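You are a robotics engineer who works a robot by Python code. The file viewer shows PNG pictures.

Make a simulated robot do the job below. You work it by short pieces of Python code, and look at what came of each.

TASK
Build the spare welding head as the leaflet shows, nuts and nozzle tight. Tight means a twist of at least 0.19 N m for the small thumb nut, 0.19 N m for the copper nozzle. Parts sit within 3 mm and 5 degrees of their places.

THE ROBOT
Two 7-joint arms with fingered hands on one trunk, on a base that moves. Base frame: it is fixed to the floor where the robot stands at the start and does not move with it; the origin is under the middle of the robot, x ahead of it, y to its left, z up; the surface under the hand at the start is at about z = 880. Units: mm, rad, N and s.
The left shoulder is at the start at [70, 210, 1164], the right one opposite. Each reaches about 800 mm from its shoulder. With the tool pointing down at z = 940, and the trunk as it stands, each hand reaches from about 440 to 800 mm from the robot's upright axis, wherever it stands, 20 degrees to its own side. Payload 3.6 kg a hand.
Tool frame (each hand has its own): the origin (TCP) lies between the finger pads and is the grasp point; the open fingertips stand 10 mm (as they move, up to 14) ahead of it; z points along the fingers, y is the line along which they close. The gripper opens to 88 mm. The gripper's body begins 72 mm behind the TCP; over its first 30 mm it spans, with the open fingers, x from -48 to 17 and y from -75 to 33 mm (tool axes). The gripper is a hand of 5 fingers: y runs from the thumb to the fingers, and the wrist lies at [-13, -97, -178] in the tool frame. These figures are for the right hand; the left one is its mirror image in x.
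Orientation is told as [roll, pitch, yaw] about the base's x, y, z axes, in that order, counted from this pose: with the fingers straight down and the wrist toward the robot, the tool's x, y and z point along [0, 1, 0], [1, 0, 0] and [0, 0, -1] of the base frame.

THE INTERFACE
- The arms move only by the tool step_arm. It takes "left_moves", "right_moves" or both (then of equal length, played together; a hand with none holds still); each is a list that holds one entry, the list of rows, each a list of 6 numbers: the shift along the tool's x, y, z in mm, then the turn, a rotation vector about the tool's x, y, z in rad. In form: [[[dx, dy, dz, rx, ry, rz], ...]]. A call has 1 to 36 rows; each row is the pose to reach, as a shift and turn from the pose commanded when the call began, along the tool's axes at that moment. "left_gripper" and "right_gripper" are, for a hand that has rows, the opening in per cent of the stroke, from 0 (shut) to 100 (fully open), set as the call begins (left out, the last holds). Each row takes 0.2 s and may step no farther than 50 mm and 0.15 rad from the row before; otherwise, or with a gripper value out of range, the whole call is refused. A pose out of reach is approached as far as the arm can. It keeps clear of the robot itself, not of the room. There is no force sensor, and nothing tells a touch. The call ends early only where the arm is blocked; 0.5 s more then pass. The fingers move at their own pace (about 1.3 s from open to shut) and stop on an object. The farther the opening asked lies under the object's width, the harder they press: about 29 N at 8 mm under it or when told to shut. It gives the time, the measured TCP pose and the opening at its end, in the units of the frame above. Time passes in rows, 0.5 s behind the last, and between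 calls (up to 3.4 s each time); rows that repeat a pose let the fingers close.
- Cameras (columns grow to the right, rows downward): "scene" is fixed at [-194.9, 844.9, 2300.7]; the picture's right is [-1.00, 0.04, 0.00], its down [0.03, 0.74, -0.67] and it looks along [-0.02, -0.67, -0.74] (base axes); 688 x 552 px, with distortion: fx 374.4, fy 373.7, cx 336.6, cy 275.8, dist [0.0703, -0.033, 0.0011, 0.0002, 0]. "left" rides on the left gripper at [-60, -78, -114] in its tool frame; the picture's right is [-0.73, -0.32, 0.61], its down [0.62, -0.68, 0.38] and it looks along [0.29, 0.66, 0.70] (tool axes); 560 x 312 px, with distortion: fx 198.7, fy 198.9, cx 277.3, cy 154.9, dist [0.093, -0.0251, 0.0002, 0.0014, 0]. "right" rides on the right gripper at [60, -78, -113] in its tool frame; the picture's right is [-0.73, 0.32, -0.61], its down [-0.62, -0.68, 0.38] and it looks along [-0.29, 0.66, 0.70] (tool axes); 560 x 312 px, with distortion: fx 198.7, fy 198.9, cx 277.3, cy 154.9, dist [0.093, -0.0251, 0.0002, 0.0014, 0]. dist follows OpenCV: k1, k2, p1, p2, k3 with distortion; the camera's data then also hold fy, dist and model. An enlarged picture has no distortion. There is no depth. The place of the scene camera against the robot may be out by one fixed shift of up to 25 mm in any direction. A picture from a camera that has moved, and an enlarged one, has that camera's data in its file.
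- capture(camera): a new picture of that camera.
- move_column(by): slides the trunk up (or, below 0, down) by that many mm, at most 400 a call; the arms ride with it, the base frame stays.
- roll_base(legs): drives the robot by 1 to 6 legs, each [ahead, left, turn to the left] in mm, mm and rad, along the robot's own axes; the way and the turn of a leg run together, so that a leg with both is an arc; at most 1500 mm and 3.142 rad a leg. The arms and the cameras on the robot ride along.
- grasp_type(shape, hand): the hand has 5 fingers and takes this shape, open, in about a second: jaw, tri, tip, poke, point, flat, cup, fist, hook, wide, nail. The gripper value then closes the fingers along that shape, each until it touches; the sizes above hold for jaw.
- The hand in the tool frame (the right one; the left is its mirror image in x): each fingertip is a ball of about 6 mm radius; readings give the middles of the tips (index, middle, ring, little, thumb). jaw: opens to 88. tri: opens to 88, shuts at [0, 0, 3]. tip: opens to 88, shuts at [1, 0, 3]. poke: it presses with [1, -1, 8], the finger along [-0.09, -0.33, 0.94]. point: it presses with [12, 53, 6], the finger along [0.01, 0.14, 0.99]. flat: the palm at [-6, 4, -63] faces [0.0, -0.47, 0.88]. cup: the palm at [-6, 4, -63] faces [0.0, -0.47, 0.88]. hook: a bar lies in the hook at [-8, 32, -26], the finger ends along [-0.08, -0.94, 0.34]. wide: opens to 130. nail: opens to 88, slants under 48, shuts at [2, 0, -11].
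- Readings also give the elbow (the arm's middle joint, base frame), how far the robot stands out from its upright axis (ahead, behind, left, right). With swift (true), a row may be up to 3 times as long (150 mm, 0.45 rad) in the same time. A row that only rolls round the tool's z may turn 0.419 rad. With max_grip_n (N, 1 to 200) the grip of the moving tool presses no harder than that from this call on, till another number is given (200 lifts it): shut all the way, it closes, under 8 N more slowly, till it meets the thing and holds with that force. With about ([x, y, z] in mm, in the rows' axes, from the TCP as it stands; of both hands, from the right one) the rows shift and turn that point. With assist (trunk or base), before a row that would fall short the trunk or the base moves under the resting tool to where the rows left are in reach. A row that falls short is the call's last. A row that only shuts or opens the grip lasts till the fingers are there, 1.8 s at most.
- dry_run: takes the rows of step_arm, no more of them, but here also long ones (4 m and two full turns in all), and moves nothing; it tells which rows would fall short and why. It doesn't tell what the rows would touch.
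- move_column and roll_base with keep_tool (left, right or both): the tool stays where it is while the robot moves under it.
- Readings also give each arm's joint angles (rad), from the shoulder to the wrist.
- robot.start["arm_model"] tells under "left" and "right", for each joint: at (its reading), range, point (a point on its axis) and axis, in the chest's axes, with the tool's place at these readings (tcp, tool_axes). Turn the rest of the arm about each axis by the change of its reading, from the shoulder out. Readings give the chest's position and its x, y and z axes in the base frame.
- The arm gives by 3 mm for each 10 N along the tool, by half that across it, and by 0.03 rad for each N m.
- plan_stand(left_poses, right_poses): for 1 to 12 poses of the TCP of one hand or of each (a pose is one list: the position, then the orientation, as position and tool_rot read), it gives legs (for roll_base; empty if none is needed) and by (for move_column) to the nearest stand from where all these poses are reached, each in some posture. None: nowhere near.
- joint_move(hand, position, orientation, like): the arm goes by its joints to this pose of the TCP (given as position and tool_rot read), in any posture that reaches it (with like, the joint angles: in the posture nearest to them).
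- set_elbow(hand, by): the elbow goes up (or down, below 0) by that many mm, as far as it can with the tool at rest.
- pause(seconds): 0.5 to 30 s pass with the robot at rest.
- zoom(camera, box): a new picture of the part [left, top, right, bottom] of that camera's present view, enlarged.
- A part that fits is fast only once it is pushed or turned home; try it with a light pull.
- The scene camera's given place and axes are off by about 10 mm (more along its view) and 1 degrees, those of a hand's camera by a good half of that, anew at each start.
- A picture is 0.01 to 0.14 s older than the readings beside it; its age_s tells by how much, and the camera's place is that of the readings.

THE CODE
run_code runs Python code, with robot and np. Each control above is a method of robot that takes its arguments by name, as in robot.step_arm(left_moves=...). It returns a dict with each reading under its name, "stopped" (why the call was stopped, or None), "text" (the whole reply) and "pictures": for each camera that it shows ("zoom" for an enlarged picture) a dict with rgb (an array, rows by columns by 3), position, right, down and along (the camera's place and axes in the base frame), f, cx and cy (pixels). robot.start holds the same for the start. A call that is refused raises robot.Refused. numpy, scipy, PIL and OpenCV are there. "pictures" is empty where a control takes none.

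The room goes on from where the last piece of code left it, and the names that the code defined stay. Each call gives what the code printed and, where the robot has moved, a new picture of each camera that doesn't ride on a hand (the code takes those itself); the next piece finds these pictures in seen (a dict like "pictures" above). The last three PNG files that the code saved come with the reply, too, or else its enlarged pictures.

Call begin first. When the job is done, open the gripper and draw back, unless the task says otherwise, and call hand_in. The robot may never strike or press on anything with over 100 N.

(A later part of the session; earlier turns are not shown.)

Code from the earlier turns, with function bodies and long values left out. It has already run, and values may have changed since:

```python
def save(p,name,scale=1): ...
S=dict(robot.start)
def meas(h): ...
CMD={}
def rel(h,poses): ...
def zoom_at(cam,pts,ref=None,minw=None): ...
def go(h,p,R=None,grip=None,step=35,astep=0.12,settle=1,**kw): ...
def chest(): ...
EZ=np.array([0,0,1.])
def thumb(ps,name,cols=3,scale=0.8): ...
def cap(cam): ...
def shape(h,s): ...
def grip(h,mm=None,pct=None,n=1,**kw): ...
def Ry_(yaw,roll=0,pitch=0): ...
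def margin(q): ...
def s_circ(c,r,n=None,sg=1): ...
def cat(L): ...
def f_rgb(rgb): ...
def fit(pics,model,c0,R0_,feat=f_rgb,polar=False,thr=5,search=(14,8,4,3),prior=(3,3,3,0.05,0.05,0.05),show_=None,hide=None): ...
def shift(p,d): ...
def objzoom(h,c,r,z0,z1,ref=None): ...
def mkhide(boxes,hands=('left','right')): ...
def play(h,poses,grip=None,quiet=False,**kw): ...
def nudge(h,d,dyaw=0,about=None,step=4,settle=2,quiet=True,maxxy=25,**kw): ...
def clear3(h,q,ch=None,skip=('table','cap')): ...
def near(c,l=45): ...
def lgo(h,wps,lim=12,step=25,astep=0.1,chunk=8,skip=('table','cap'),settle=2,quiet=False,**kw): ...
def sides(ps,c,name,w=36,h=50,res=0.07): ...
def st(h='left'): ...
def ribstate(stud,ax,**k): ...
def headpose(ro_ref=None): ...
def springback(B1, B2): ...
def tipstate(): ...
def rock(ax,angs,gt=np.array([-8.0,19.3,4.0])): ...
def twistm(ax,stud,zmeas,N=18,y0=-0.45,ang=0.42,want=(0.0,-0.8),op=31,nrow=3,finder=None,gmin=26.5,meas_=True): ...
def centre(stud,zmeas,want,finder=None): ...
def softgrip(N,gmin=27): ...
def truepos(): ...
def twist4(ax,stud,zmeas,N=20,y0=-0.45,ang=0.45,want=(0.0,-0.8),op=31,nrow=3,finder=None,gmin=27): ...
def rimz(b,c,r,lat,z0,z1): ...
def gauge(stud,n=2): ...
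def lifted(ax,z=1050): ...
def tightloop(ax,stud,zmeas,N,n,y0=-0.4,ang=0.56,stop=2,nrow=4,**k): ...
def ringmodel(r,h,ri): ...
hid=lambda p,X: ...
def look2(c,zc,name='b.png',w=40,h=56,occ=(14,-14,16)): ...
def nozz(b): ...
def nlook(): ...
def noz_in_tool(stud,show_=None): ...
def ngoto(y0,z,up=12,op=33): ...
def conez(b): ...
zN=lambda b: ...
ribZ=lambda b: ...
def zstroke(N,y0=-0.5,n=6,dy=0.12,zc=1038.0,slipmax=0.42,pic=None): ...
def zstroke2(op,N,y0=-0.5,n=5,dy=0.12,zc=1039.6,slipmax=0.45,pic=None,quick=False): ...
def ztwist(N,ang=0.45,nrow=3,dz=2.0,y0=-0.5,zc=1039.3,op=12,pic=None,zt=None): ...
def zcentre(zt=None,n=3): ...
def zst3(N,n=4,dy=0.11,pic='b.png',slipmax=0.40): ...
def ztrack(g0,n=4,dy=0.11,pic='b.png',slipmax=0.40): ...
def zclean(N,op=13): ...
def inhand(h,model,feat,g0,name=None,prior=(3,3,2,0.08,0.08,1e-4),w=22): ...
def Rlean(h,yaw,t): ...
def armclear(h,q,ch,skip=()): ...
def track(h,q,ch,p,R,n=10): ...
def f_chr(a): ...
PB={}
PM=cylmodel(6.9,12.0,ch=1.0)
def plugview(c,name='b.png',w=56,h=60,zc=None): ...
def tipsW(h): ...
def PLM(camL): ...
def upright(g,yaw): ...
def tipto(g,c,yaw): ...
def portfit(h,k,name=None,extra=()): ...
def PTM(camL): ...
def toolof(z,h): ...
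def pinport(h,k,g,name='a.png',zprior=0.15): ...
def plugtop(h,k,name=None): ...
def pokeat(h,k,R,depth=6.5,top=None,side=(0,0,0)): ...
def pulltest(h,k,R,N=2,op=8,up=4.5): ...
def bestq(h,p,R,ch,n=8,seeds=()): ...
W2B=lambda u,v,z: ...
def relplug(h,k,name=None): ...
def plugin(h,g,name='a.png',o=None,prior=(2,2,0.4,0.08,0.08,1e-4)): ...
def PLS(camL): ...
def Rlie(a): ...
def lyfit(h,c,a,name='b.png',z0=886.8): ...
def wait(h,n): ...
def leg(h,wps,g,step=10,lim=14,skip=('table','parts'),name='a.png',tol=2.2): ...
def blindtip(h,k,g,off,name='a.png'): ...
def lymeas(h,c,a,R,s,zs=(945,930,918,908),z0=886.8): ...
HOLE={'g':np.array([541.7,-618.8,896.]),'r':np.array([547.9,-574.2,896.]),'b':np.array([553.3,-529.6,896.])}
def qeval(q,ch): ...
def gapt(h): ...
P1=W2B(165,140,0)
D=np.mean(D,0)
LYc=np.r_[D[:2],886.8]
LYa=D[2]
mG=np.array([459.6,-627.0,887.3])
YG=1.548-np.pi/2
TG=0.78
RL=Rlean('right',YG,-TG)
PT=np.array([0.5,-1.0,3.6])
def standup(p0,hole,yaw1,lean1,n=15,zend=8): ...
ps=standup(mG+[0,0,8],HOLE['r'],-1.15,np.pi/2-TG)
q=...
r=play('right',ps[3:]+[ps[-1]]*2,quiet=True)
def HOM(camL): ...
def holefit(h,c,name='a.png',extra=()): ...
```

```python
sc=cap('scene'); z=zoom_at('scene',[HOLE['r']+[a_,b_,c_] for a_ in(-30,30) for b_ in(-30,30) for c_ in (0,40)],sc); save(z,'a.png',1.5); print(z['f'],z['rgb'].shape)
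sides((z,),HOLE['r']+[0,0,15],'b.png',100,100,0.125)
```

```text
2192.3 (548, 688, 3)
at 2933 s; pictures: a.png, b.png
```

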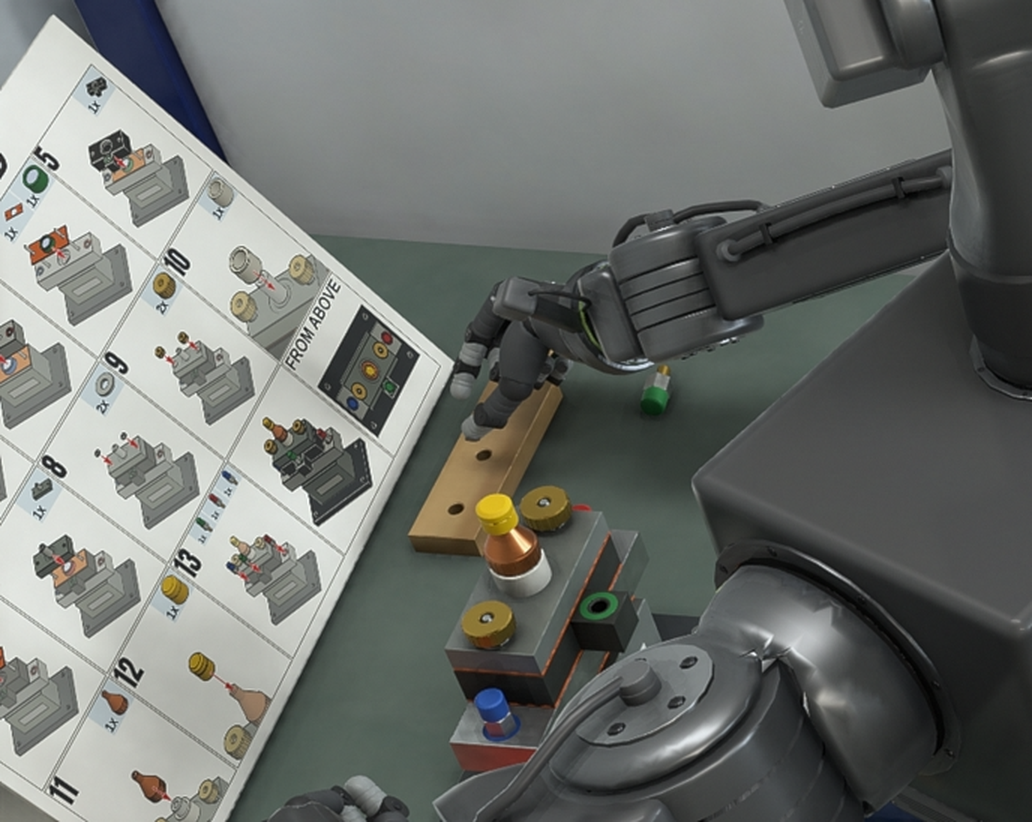

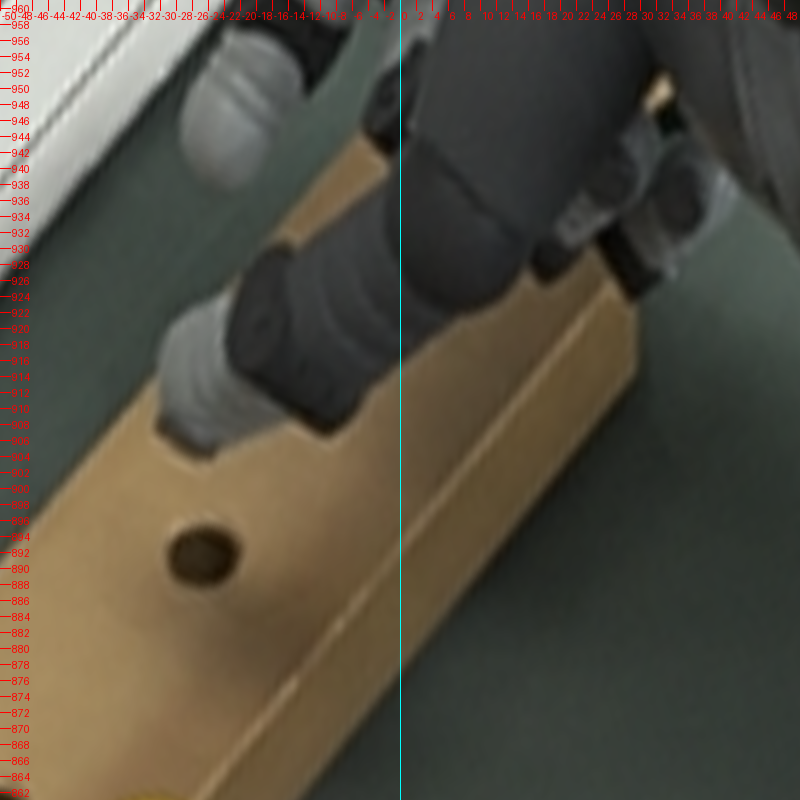

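```python
d=HOLE['r']-z['position']; d[2]=0; d/=np.linalg.norm(d); SRT=np.array([d[1],-d[0],0]); SFW=d; SCS=24.6*SRT+4.5*EZ
def scview(name='b.png',zc=12,w=60,h=64):
    z=shift(zoom_at('scene',[HOLE['r']+[a_,b_,c_] for a_ in(-30,30) for b_ in(-30,30) for c_ in (0,40)]),SCS); sides((z,),HOLE['r']+[0,0,zc],name,w,h,0.08); return z
z=scview()
nudge('right',[-16,-7,2],step=6,settle=2); HD=[holefit('right',HOLE['r'])]
for dz in (-3,-3,-3): nudge('right',[0,0,dz],step=3,settle=2); HD.append(holefit('right',HOLE['r']))
hR=np.mean([h[0] for h in HD],0); eH=np.mean([h[1] for h in HD],0); print(hR,eH,SRT,SFW)
```

```text
hole [ 545.4 -573.2  896. ] arm err [ 0.7 -1.6  0.6] [(20, 6)]
Traceback (most recent call last):
  File "code448", line 6, in <module>
    for dz in (-3,-3,-3): nudge('right',[0,0,dz],step=3,settle=2); HD.append(holefit('right',HOLE['r']))
                                                                             ~~~~~~~^^^^^^^^^^^^^^^^^^^
  File "code446", line 5, in holefit
    z=objzoom(h,c,14,c[2]-2,c[2]+6); c2,_,info=fit([z],HOM,c,np.eye(3),f_rgb,False,5,search=(40,20,10,5,3),prior=(4,4,0.01,1e-4,1e-4,1e-4),show_=name,hide=mkhide(list(extra),(h,)))
                                               ~~~^^^^^^^^^^^^^^^^^^^^^^^^^^^^^^^^^^^^^^^^^^^^^^^^^^^^^^^^^^^^^^^^^^^^^^^^^^^^^^^^^^^^^^^^^^^^^^^^^^^^^^^^^^^^^^^^^^^^^^^^^^^^^^^^^^
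  File "code56", line 42, in fit
    x=least_squares(res,x,x_scale=[1,1,1,.02,.02,.02]).x
      ~~~~~~~~~~~~~^^^^^^^^^^^^^^^^^^^^^^^^^^^^^^^^^^^
  File "code56", line 39, in res
    c,R=pose(x); r=np.concatenate([((proj(p,c+X@R.T)-e)*n).sum(1) for p,X,e,n in D if len(X)])
                   ~~~~~~~~~~~~~~^^^^^^^^^^^^^^^^^^^^^^^^^^^^^^^^^^^^^^^^^^^^^^^^^^^^^^^^^^^^^
ValueError: need at least one array to concatenate
at 2935 s; pictures: scene, b.png, a.png
```

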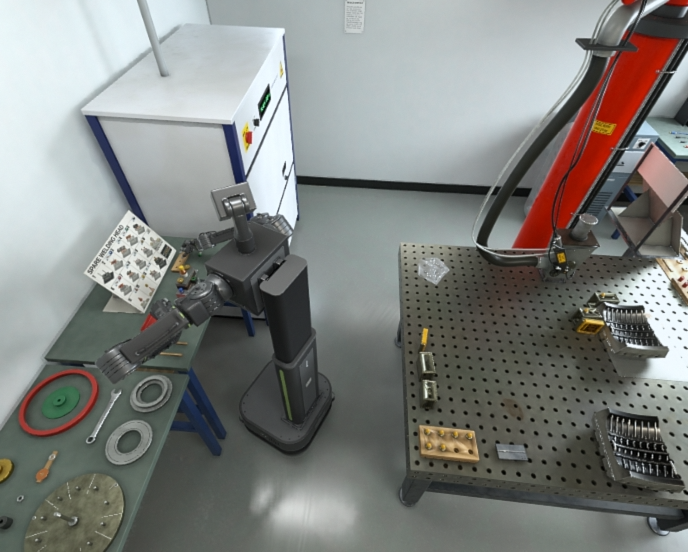

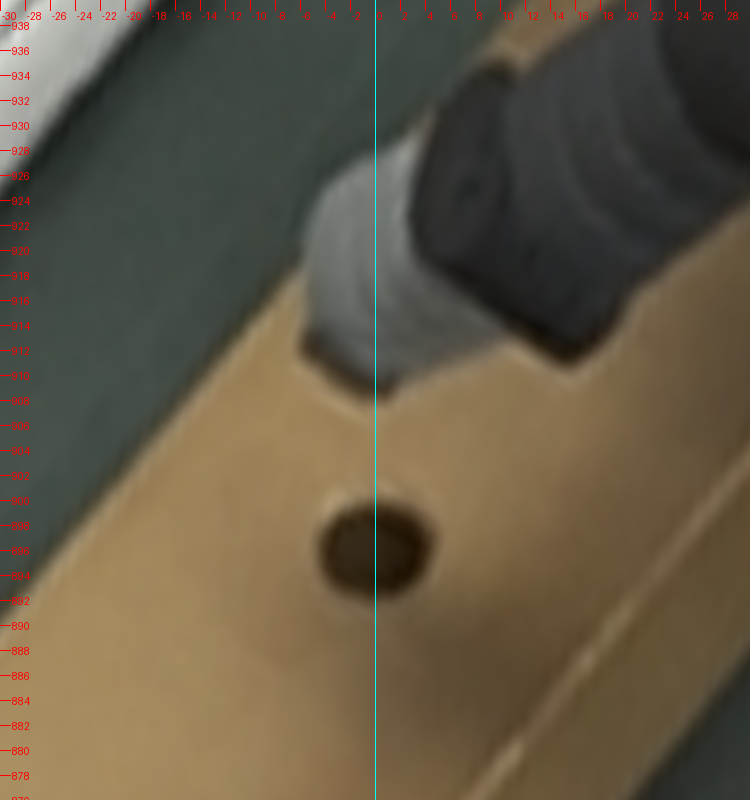

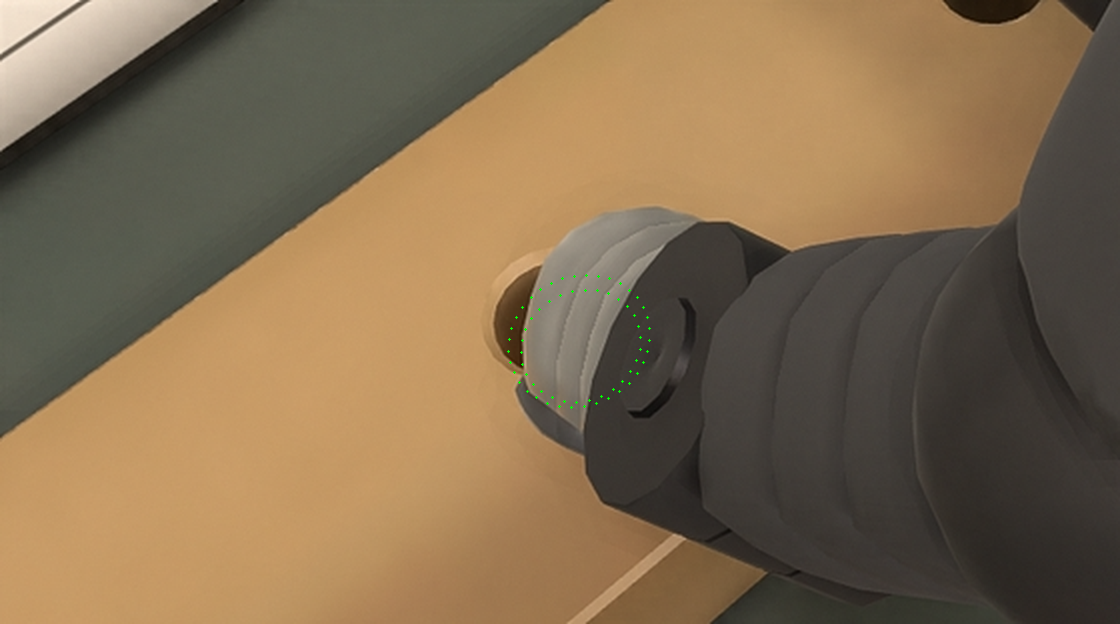

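```python
nudge('right',[0,18,0],step=6,settle=2); HD=[holefit('right',HOLE['r'])]
for dz in (-3,3,3): nudge('right',[0,0,dz],step=3,settle=2); HD.append(holefit('right',HOLE['r']))
hR=np.mean([h[0] for h in HD],0); eH=np.mean([h[1] for h in HD],0); print(hR,eH,SRT,SFW)
```

```text
hole [ 548.5 -573.9  896. ] arm err [ 0.9 -3.1 -0.1] [(39, 32)]
hole [ 547.6 -575.3  896. ] arm err [ 0.5 -4.5  0.9] [(49, 38)]
hole [ 547.7 -573.9  896. ] arm err [-0.4 -2.4  0.2] [(38, 32)]
hole [ 546.1 -573.4  896. ] arm err [ 0.2 -2.9 -0.8] [(22, 11)]
[ 547.497 -574.106  896.   ] [ 0.316 -3.214  0.051] [-0.886 -0.464  0.   ] [ 0.464 -0.886  0.   ]
at 2939 s; pictures: scene, a.png
```

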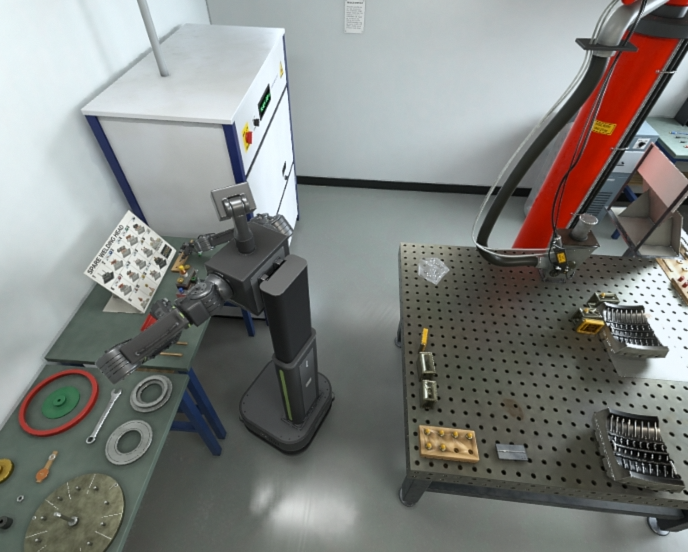

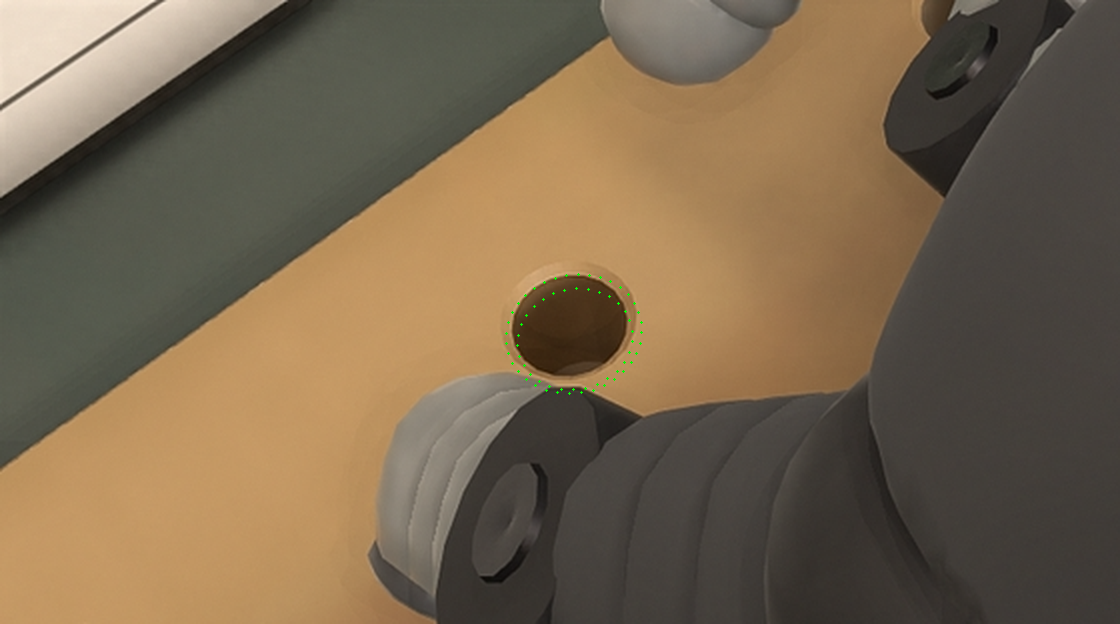

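```python
lgo('right',[ps[-1]],lim=10,step=8,skip=(),quiet=True); r=play('right',ps[::-1][1:-2]+[ps[2]],quiet=True); assert not r['stopped']
p=mG-RL@PT; E=[]
for dz in (20,14,9,5):
    go('right',p+[0,0,dz],RL,step=6,astep=0.1,settle=2,quiet=True); E.append(toolof(cap('right'),'right')[0]-CMD['right'][0])
eL=np.mean(E,0); print(np.round(E,1),eL); st('right')
go('right',p-eL+[0,0,0.3],RL,step=2,settle=2,quiet=True); print(tipsW('right')[[0,2]].round(1),meas('right')[0]-p)
a=objzoom('right',mG,24,876,904); save(a,'a.png',2)
z=shift(zoom_at('scene',[mG+[a_,b_,c_] for a_ in(-30,30) for b_ in(-30,30) for c_ in (0,40)]),SCS); save(z,'b.png',1.5)
```

```text
[[ 1.7 -0.8 -0. ]
 [ 0.8 -1.5 -0.3]
 [ 1.6 -0.6 -0.2]
 [-0.1 -1.3  0.5]] [ 0.979 -1.068 -0.009]
t 2946.4 tcp [ 458.5 -626.6  895.1] cmd [ 460.6 -624.8  895.2] yaw -0.025 cmd -0.023 gap 26.4 q [ 1.3   0.47 -2.09  1.33  0.2  -0.92  1.  ]
[[ 475.2 -627.   889.4]
 [ 438.6 -624.7  890.2]] [-3.049  0.547  1.589]
at 2947 s; pictures: scene, a.png, b.png
```

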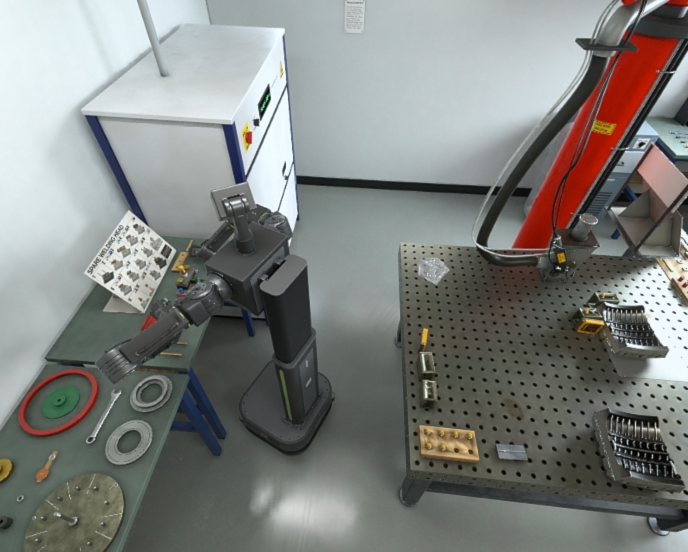

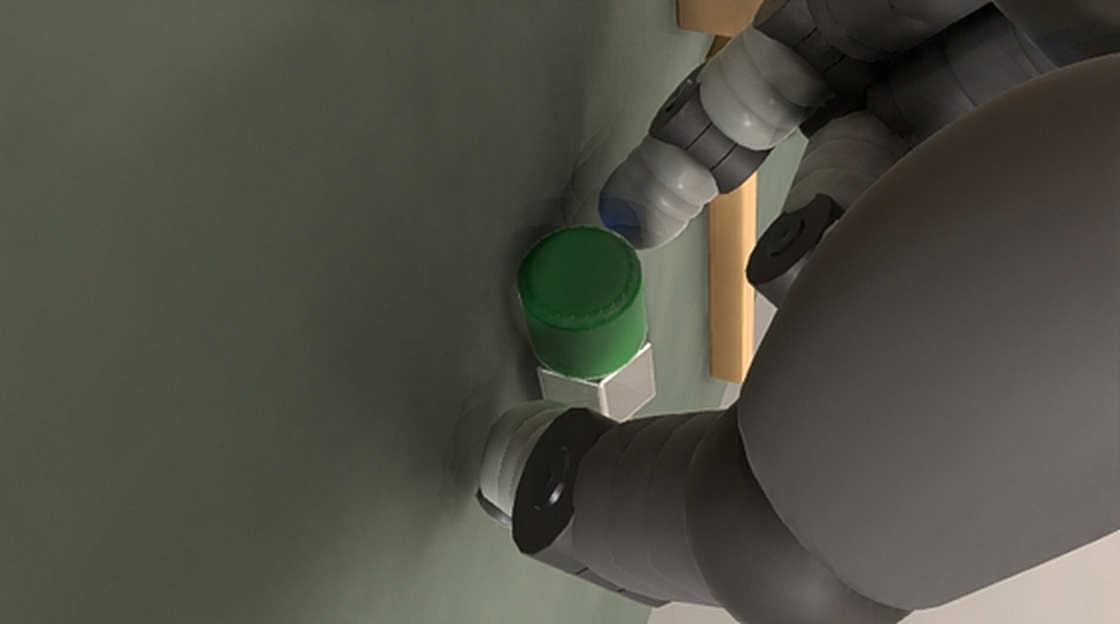

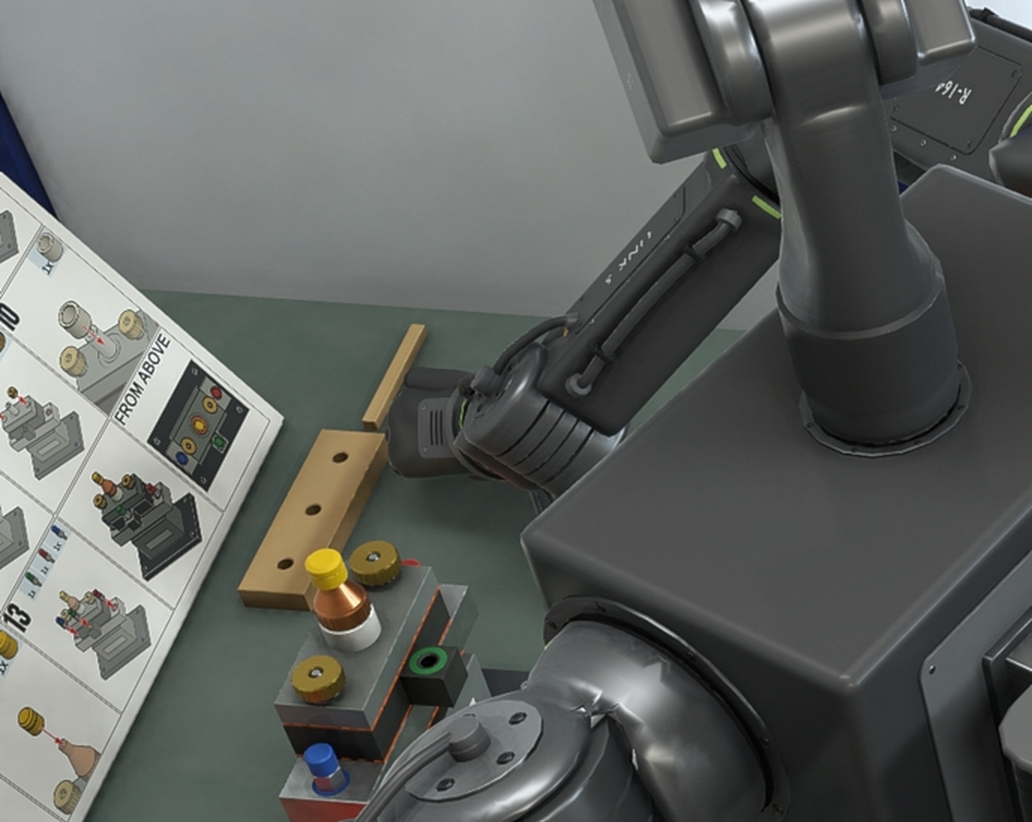

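```python
def pinchoff(name='a.png'):
    a=objzoom('right',mG,20,876,902); p,R=toolof(a,'right'); Rl=Rlie(1.548); c0=np.r_[mG[:2],887.]-Rl[:,2]*4.5
    c,R2,info=fit([a],PM,c0,Rl,f_chr,False,6,search=(40,20,10,5,3),prior=(4,1.5,1.5,0.02,0.02,1e-4),show_=name,hide=mkhide([],('right',)))
    pm=p+R@PT; d=pm-c; print('plug',c.round(1),info,'pinch',pm.round(1),'pinch rel plug (up, side, along from pin tip)',(R2.T@d+[0,0,24]).round(1)); return R2.T@d
d=pinchoff(); print(np.array(S['right_fingertips'])[[0,4]])
```

```text
plug [ 459.3 -631.7  888. ] [(32, 28)] pinch [ 458.7 -627.8  889.3] pinch rel plug (up, side, along from pin tip) [ 1.3 -0.7 27.9]
[[  0.1  17.7   3.3]
 [  0.5 -19.    1.8]]
at 2947 s; pictures: a.png
```

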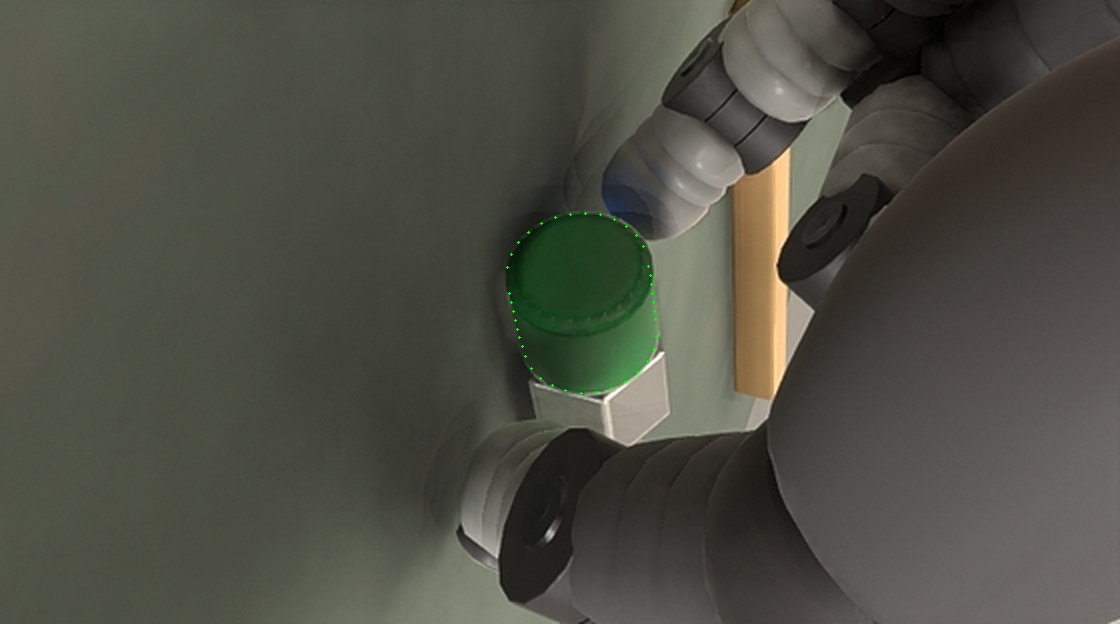

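```python
nudge('right',[0.6,0,-1.1],step=1,settle=3); d=pinchoff()
```

```text
plug [ 458.7 -631.4  886.4] [(27, 23)] pinch [ 459.3 -626.1  886.9] pinch rel plug (up, side, along from pin tip) [ 0.5  0.5 29.3]
at 2949 s; pictures: scene, a.png
```

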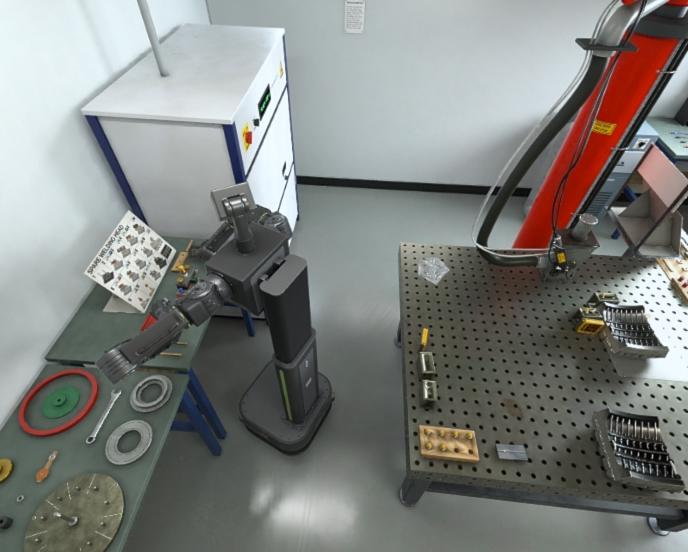

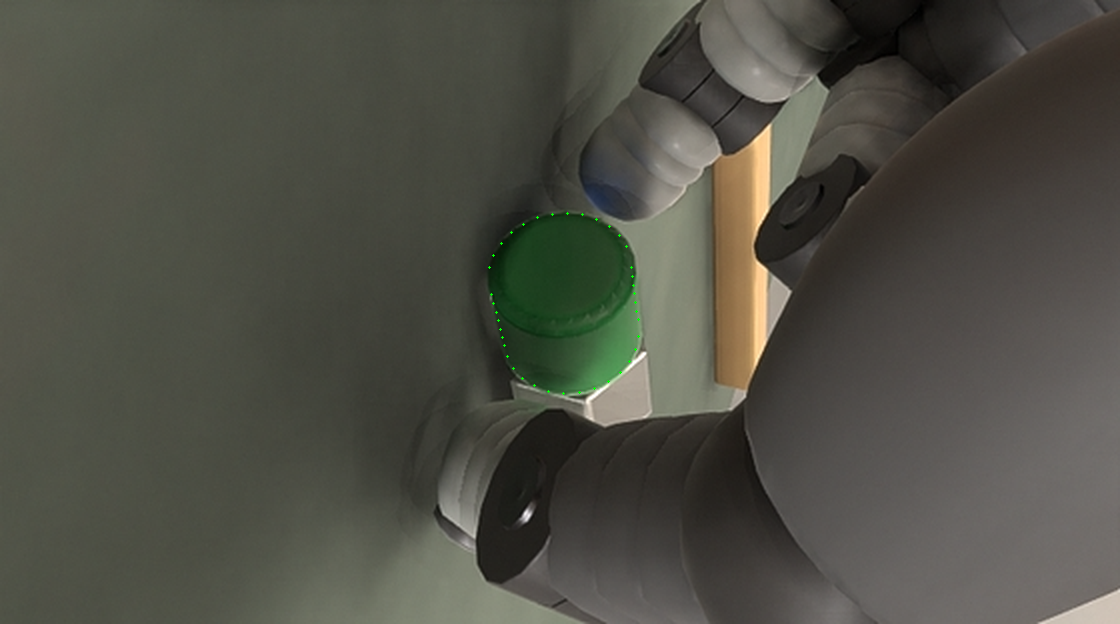

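```python
grip('right',pct=0,n=5,max_grip_n=3); g0=gapt('right'); F0=np.array(S['right_fingertips'])[[0,4]]; a=objzoom('right',mG,20,876,902)
nudge('right',[0,0,8],step=4,settle=0); g1=gapt('right'); print(g0,g1,F0.tolist())
b=objzoom('right',mG+[0,0,8],20,884,910)
if g1>21.3:
    ps=standup(mG+[0,0,8],HOLE['r']-[0.4,-2.0,0.2],-1.15,np.pi/2-TG,zend=7)
    r=play('right',ps+[ps[-1]],quiet=True); print(r['stopped'],gapt('right'),S['t'],np.array(S['right_fingertips'])[[0,4]].tolist())
    z=scview('b.png'); c=objzoom('right',HOLE['r']+[0,0,25],20,900,940); thumb([a,b,c],'a.png',2,1.2)
else: thumb([a,b],'a.png',2,1.2)
```

```text
right opening 10.7 [[0.7, 9.9, 3.3], [-6.4, -3.1, -44.0], [-0.1, -12.9, 2.6]]
22.8 22.8 [[0.7, 9.9, 3.3], [-0.1, -12.9, 2.6]]
None 22.9 2955.0 [[0.7, 10.1, 4.2], [-0.1, -12.8, 3.1]]
at 2955 s; pictures: scene, b.png, a.png
```

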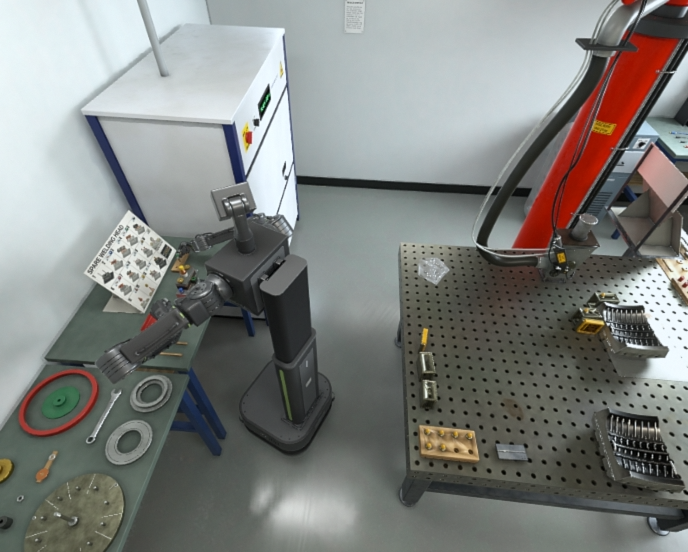

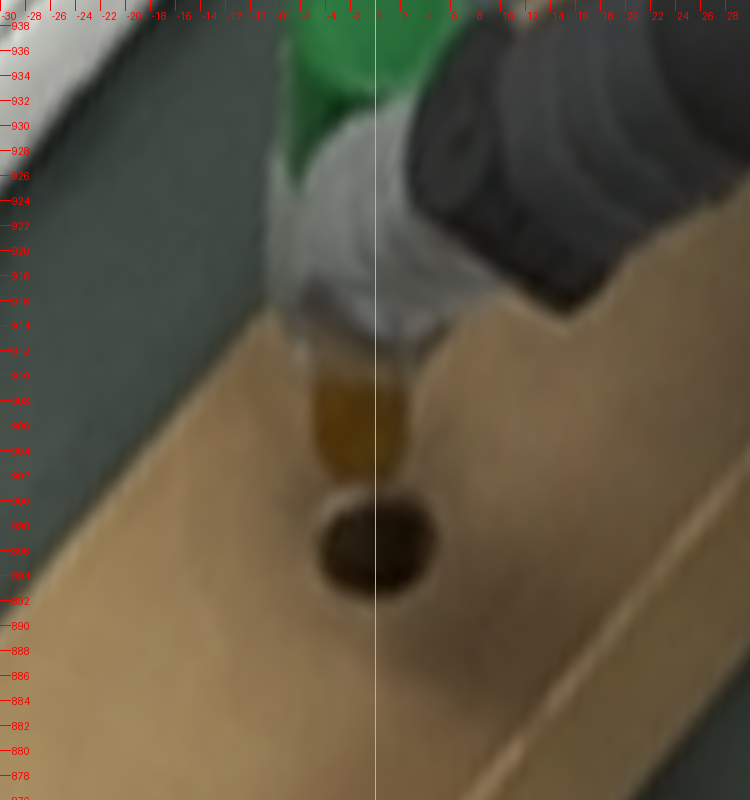

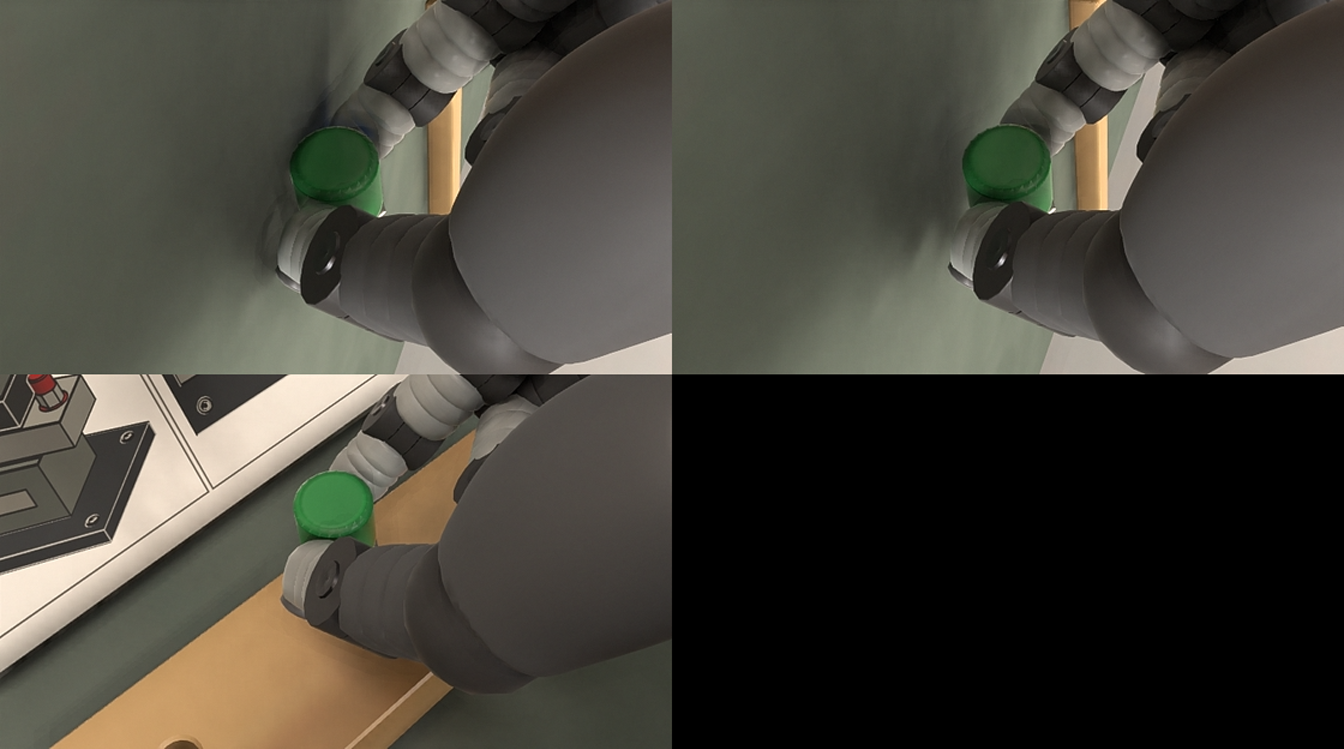

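```python
ref=cap('right'); p,R=toolof(ref,'right'); pm=p+R@PT
a=objzoom('right',pm,14,pm[2]-12,pm[2]+10,ref)
c,R2,info=fit([a],PM,pm-[0,0,4.7],np.eye(3),f_chr,False,6,search=(30,16,8,4,3),prior=(2,2,0.7,0.04,0.04,1e-4),show_='a.png',hide=mkhide([],('right',)))
hb,_=holefit('right',HOLE['b'],'b.png')
print('pinch',pm.round(1),'plug',c.round(1),R2[:,2].round(3),info,'hole b offset',(hb-HOLE['b']).round(1))
tip=c-24*R2[:,2]; d=tip-HOLE['r']; print('tip rel hole: right %.1f fwd %.1f up %.1f'%(d@SRT,d@SFW,d[2]),' from pinch: fwd %.1f'%((pm-HOLE['r'])@SFW),'reading-cmd',(p-CMD['right'][0]).round(1))
```

```text
hole [ 553.7 -529.3  896. ] arm err [ 0.4 -2.9 -0.3] [(54, 43)]
pinch [ 547.9 -575.1  931. ] plug [ 548.4 -573.5  926.4] [-0.006 -0.009  1.   ] [(23, 15)] hole b offset [0.4 0.3 0. ]
tip rel hole: right -1.0 fwd -0.5 up 6.4  from pinch: fwd 0.8 reading-cmd [ 0.4 -2.9 -0.3]
at 2955 s; pictures: a.png, b.png
```

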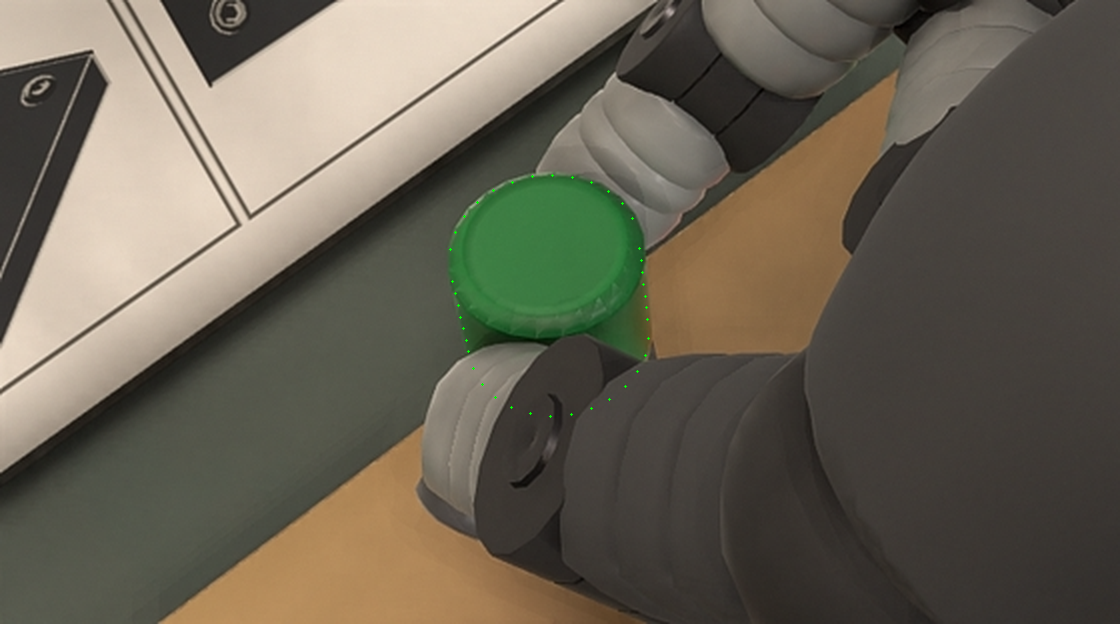

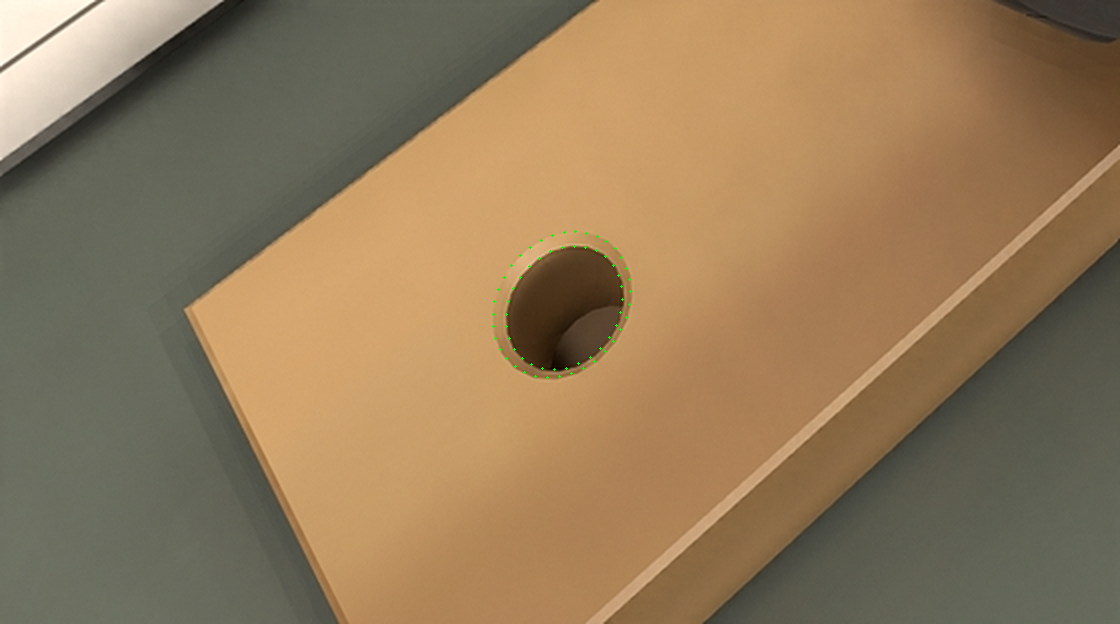

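```python
nudge('right',1.3*SRT-0.4*SFW+[0,0,-5.5],step=3,settle=1); z1=scview('b.png'); print(gapt('right'))
nudge('right',[0,0,-6],step=2,settle=1); z2=scview('b.png'); print(gapt('right'),S['t'],meas('right')[0]-CMD['right'][0])
sides((z1,z2),HOLE['r']+[0,0,12],'b.png',50,64,0.08)
```

```text
22.9
22.9 2956.7 [-1.114 -3.85   1.924]
at 2957 s; pictures: scene, b.png
```

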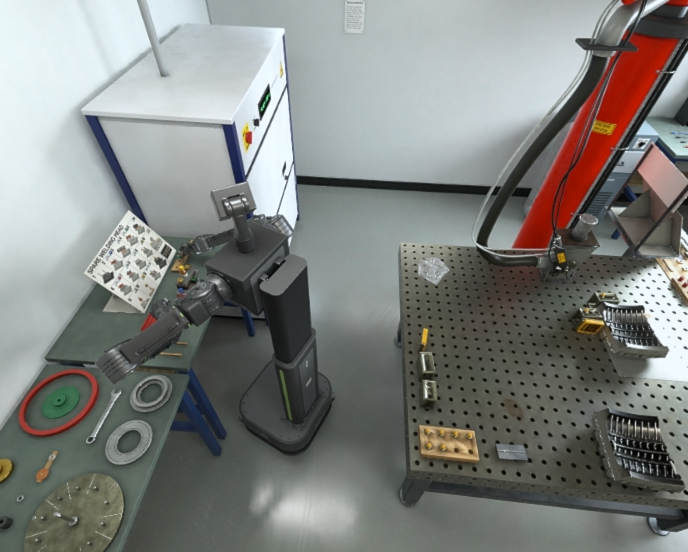

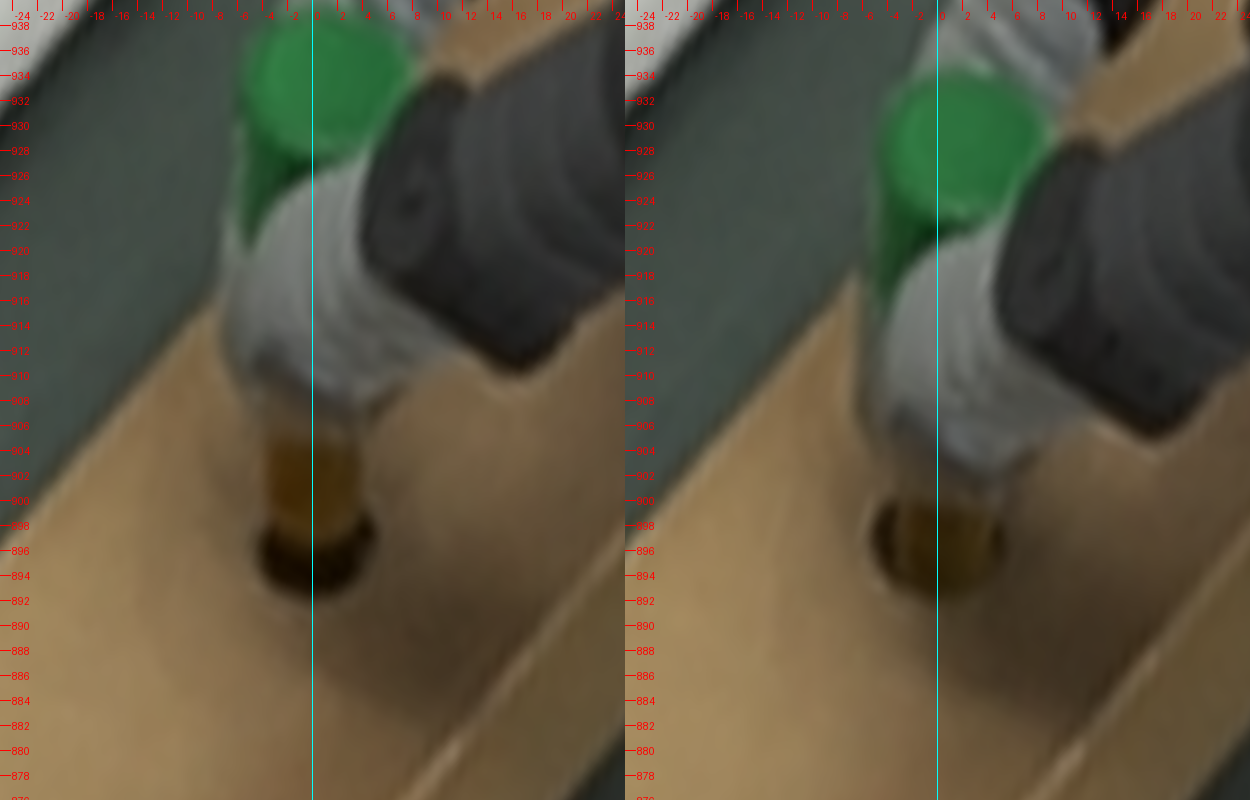

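```python
nudge('right',-0.8*SRT-0.5*SFW+[0,0,-7],step=2,settle=1); z1=scview('b.png'); print(gapt('right'),meas('right')[0]-CMD['right'][0])
grip('right',26,n=3,max_grip_n=200); nudge('right',[0,0,30],step=6); z2=scview('b.png')
sides((z1,z2),HOLE['r']+[0,0,12],'b.png',50,64,0.08)
```

```text
22.9 [-0.491 -0.664  1.324]
right opening 23.0 [[0.8, 18.1, 3.6], [-7.0, -3.5, -40.1], [0.3, -18.7, 2.4]]
at 2961 s; pictures: scene, b.png
```

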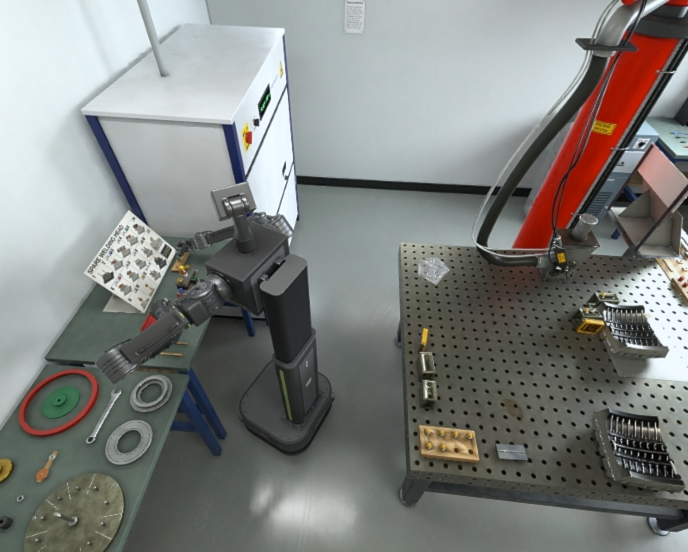

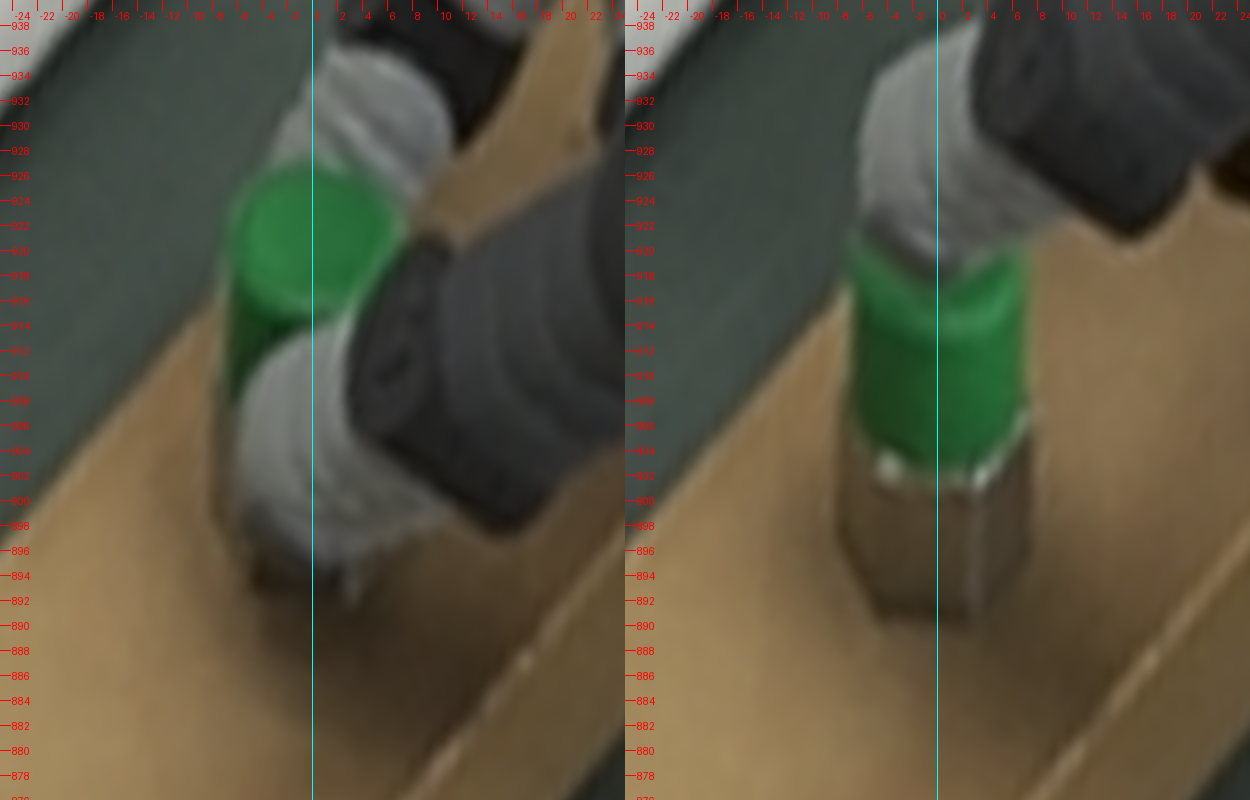

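```python
RG=Ry_(-0.4); PB['green']=np.r_[HOLE['r'][:2],908.]; GP=np.array([0.0,-0.3,3.3]); tgt=np.r_[PB['green'][:2],912.8]-RG@GP
lgo('right',[(CMD['right'][0]+[0,0,35],CMD['right'][1]),(np.r_[tgt[:2],990],RG)],lim=15,step=15,astep=0.1,skip=('table',))
shape('right','tri'); grip('right',28,n=4,max_grip_n=200)
D=[]
for dz in (50,38,28,20,14):
    lgo('right',[(tgt+[0,0,dz],RG)],lim=10,step=8,skip=('table','parts'),settle=3,quiet=True); D.append(relplug('right','green','a.png'))
cG=np.mean([d[0] for d in D],0); eG=np.mean([d[1] for d in D],0); print(cG,eG)
```

```text
right t 2965.3 W [241.9 201.3 990.5] err [-1.2 -3.5  0.5] gap 26.0 q [ 1.43  0.41 -1.8   1.1   1.1  -0.74  0.82] {}
right tri None 79.3 [[5.8, 47.4, 3.4], [-8.0, 45.9, 2.9], [-21.2, -5.4, -47.3], [-29.9, -7.1, -52.4], [-0.6, -49.7, 2.0]]
right opening 26.7 [[6.0, 19.6, 3.4], [-6.7, 20.5, 2.3], [-0.1, -21.5, 3.5]]
green [ 547.1 -572.3  908. ] tcp [ 549.  -576.   965.5] err [ 0.8 -1.7 -0.6] [(36, 27)]
green [ 547. -575.  908.] tcp [ 548.4 -577.2  955.6] err [ 0.2 -2.9  1.5] [(35, 25)]
green [ 547.9 -574.1  908. ] tcp [ 549.3 -576.8  946.4] err [ 1.1 -2.5  2.3] [(35, 26)]
green [ 547.2 -573.2  908. ] tcp [ 548.5 -577.   936.6] err [ 0.3 -2.7  0.5] [(35, 23)]
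green [ 547.  -572.4  908. ] tcp [ 548.5 -576.   930.4] err [ 0.3 -1.6  0.3] [(35, 24)]
[ 547.225 -573.389  908.   ] [ 0.543 -2.292  0.819]
at 2974 s; pictures: scene, a.png
```

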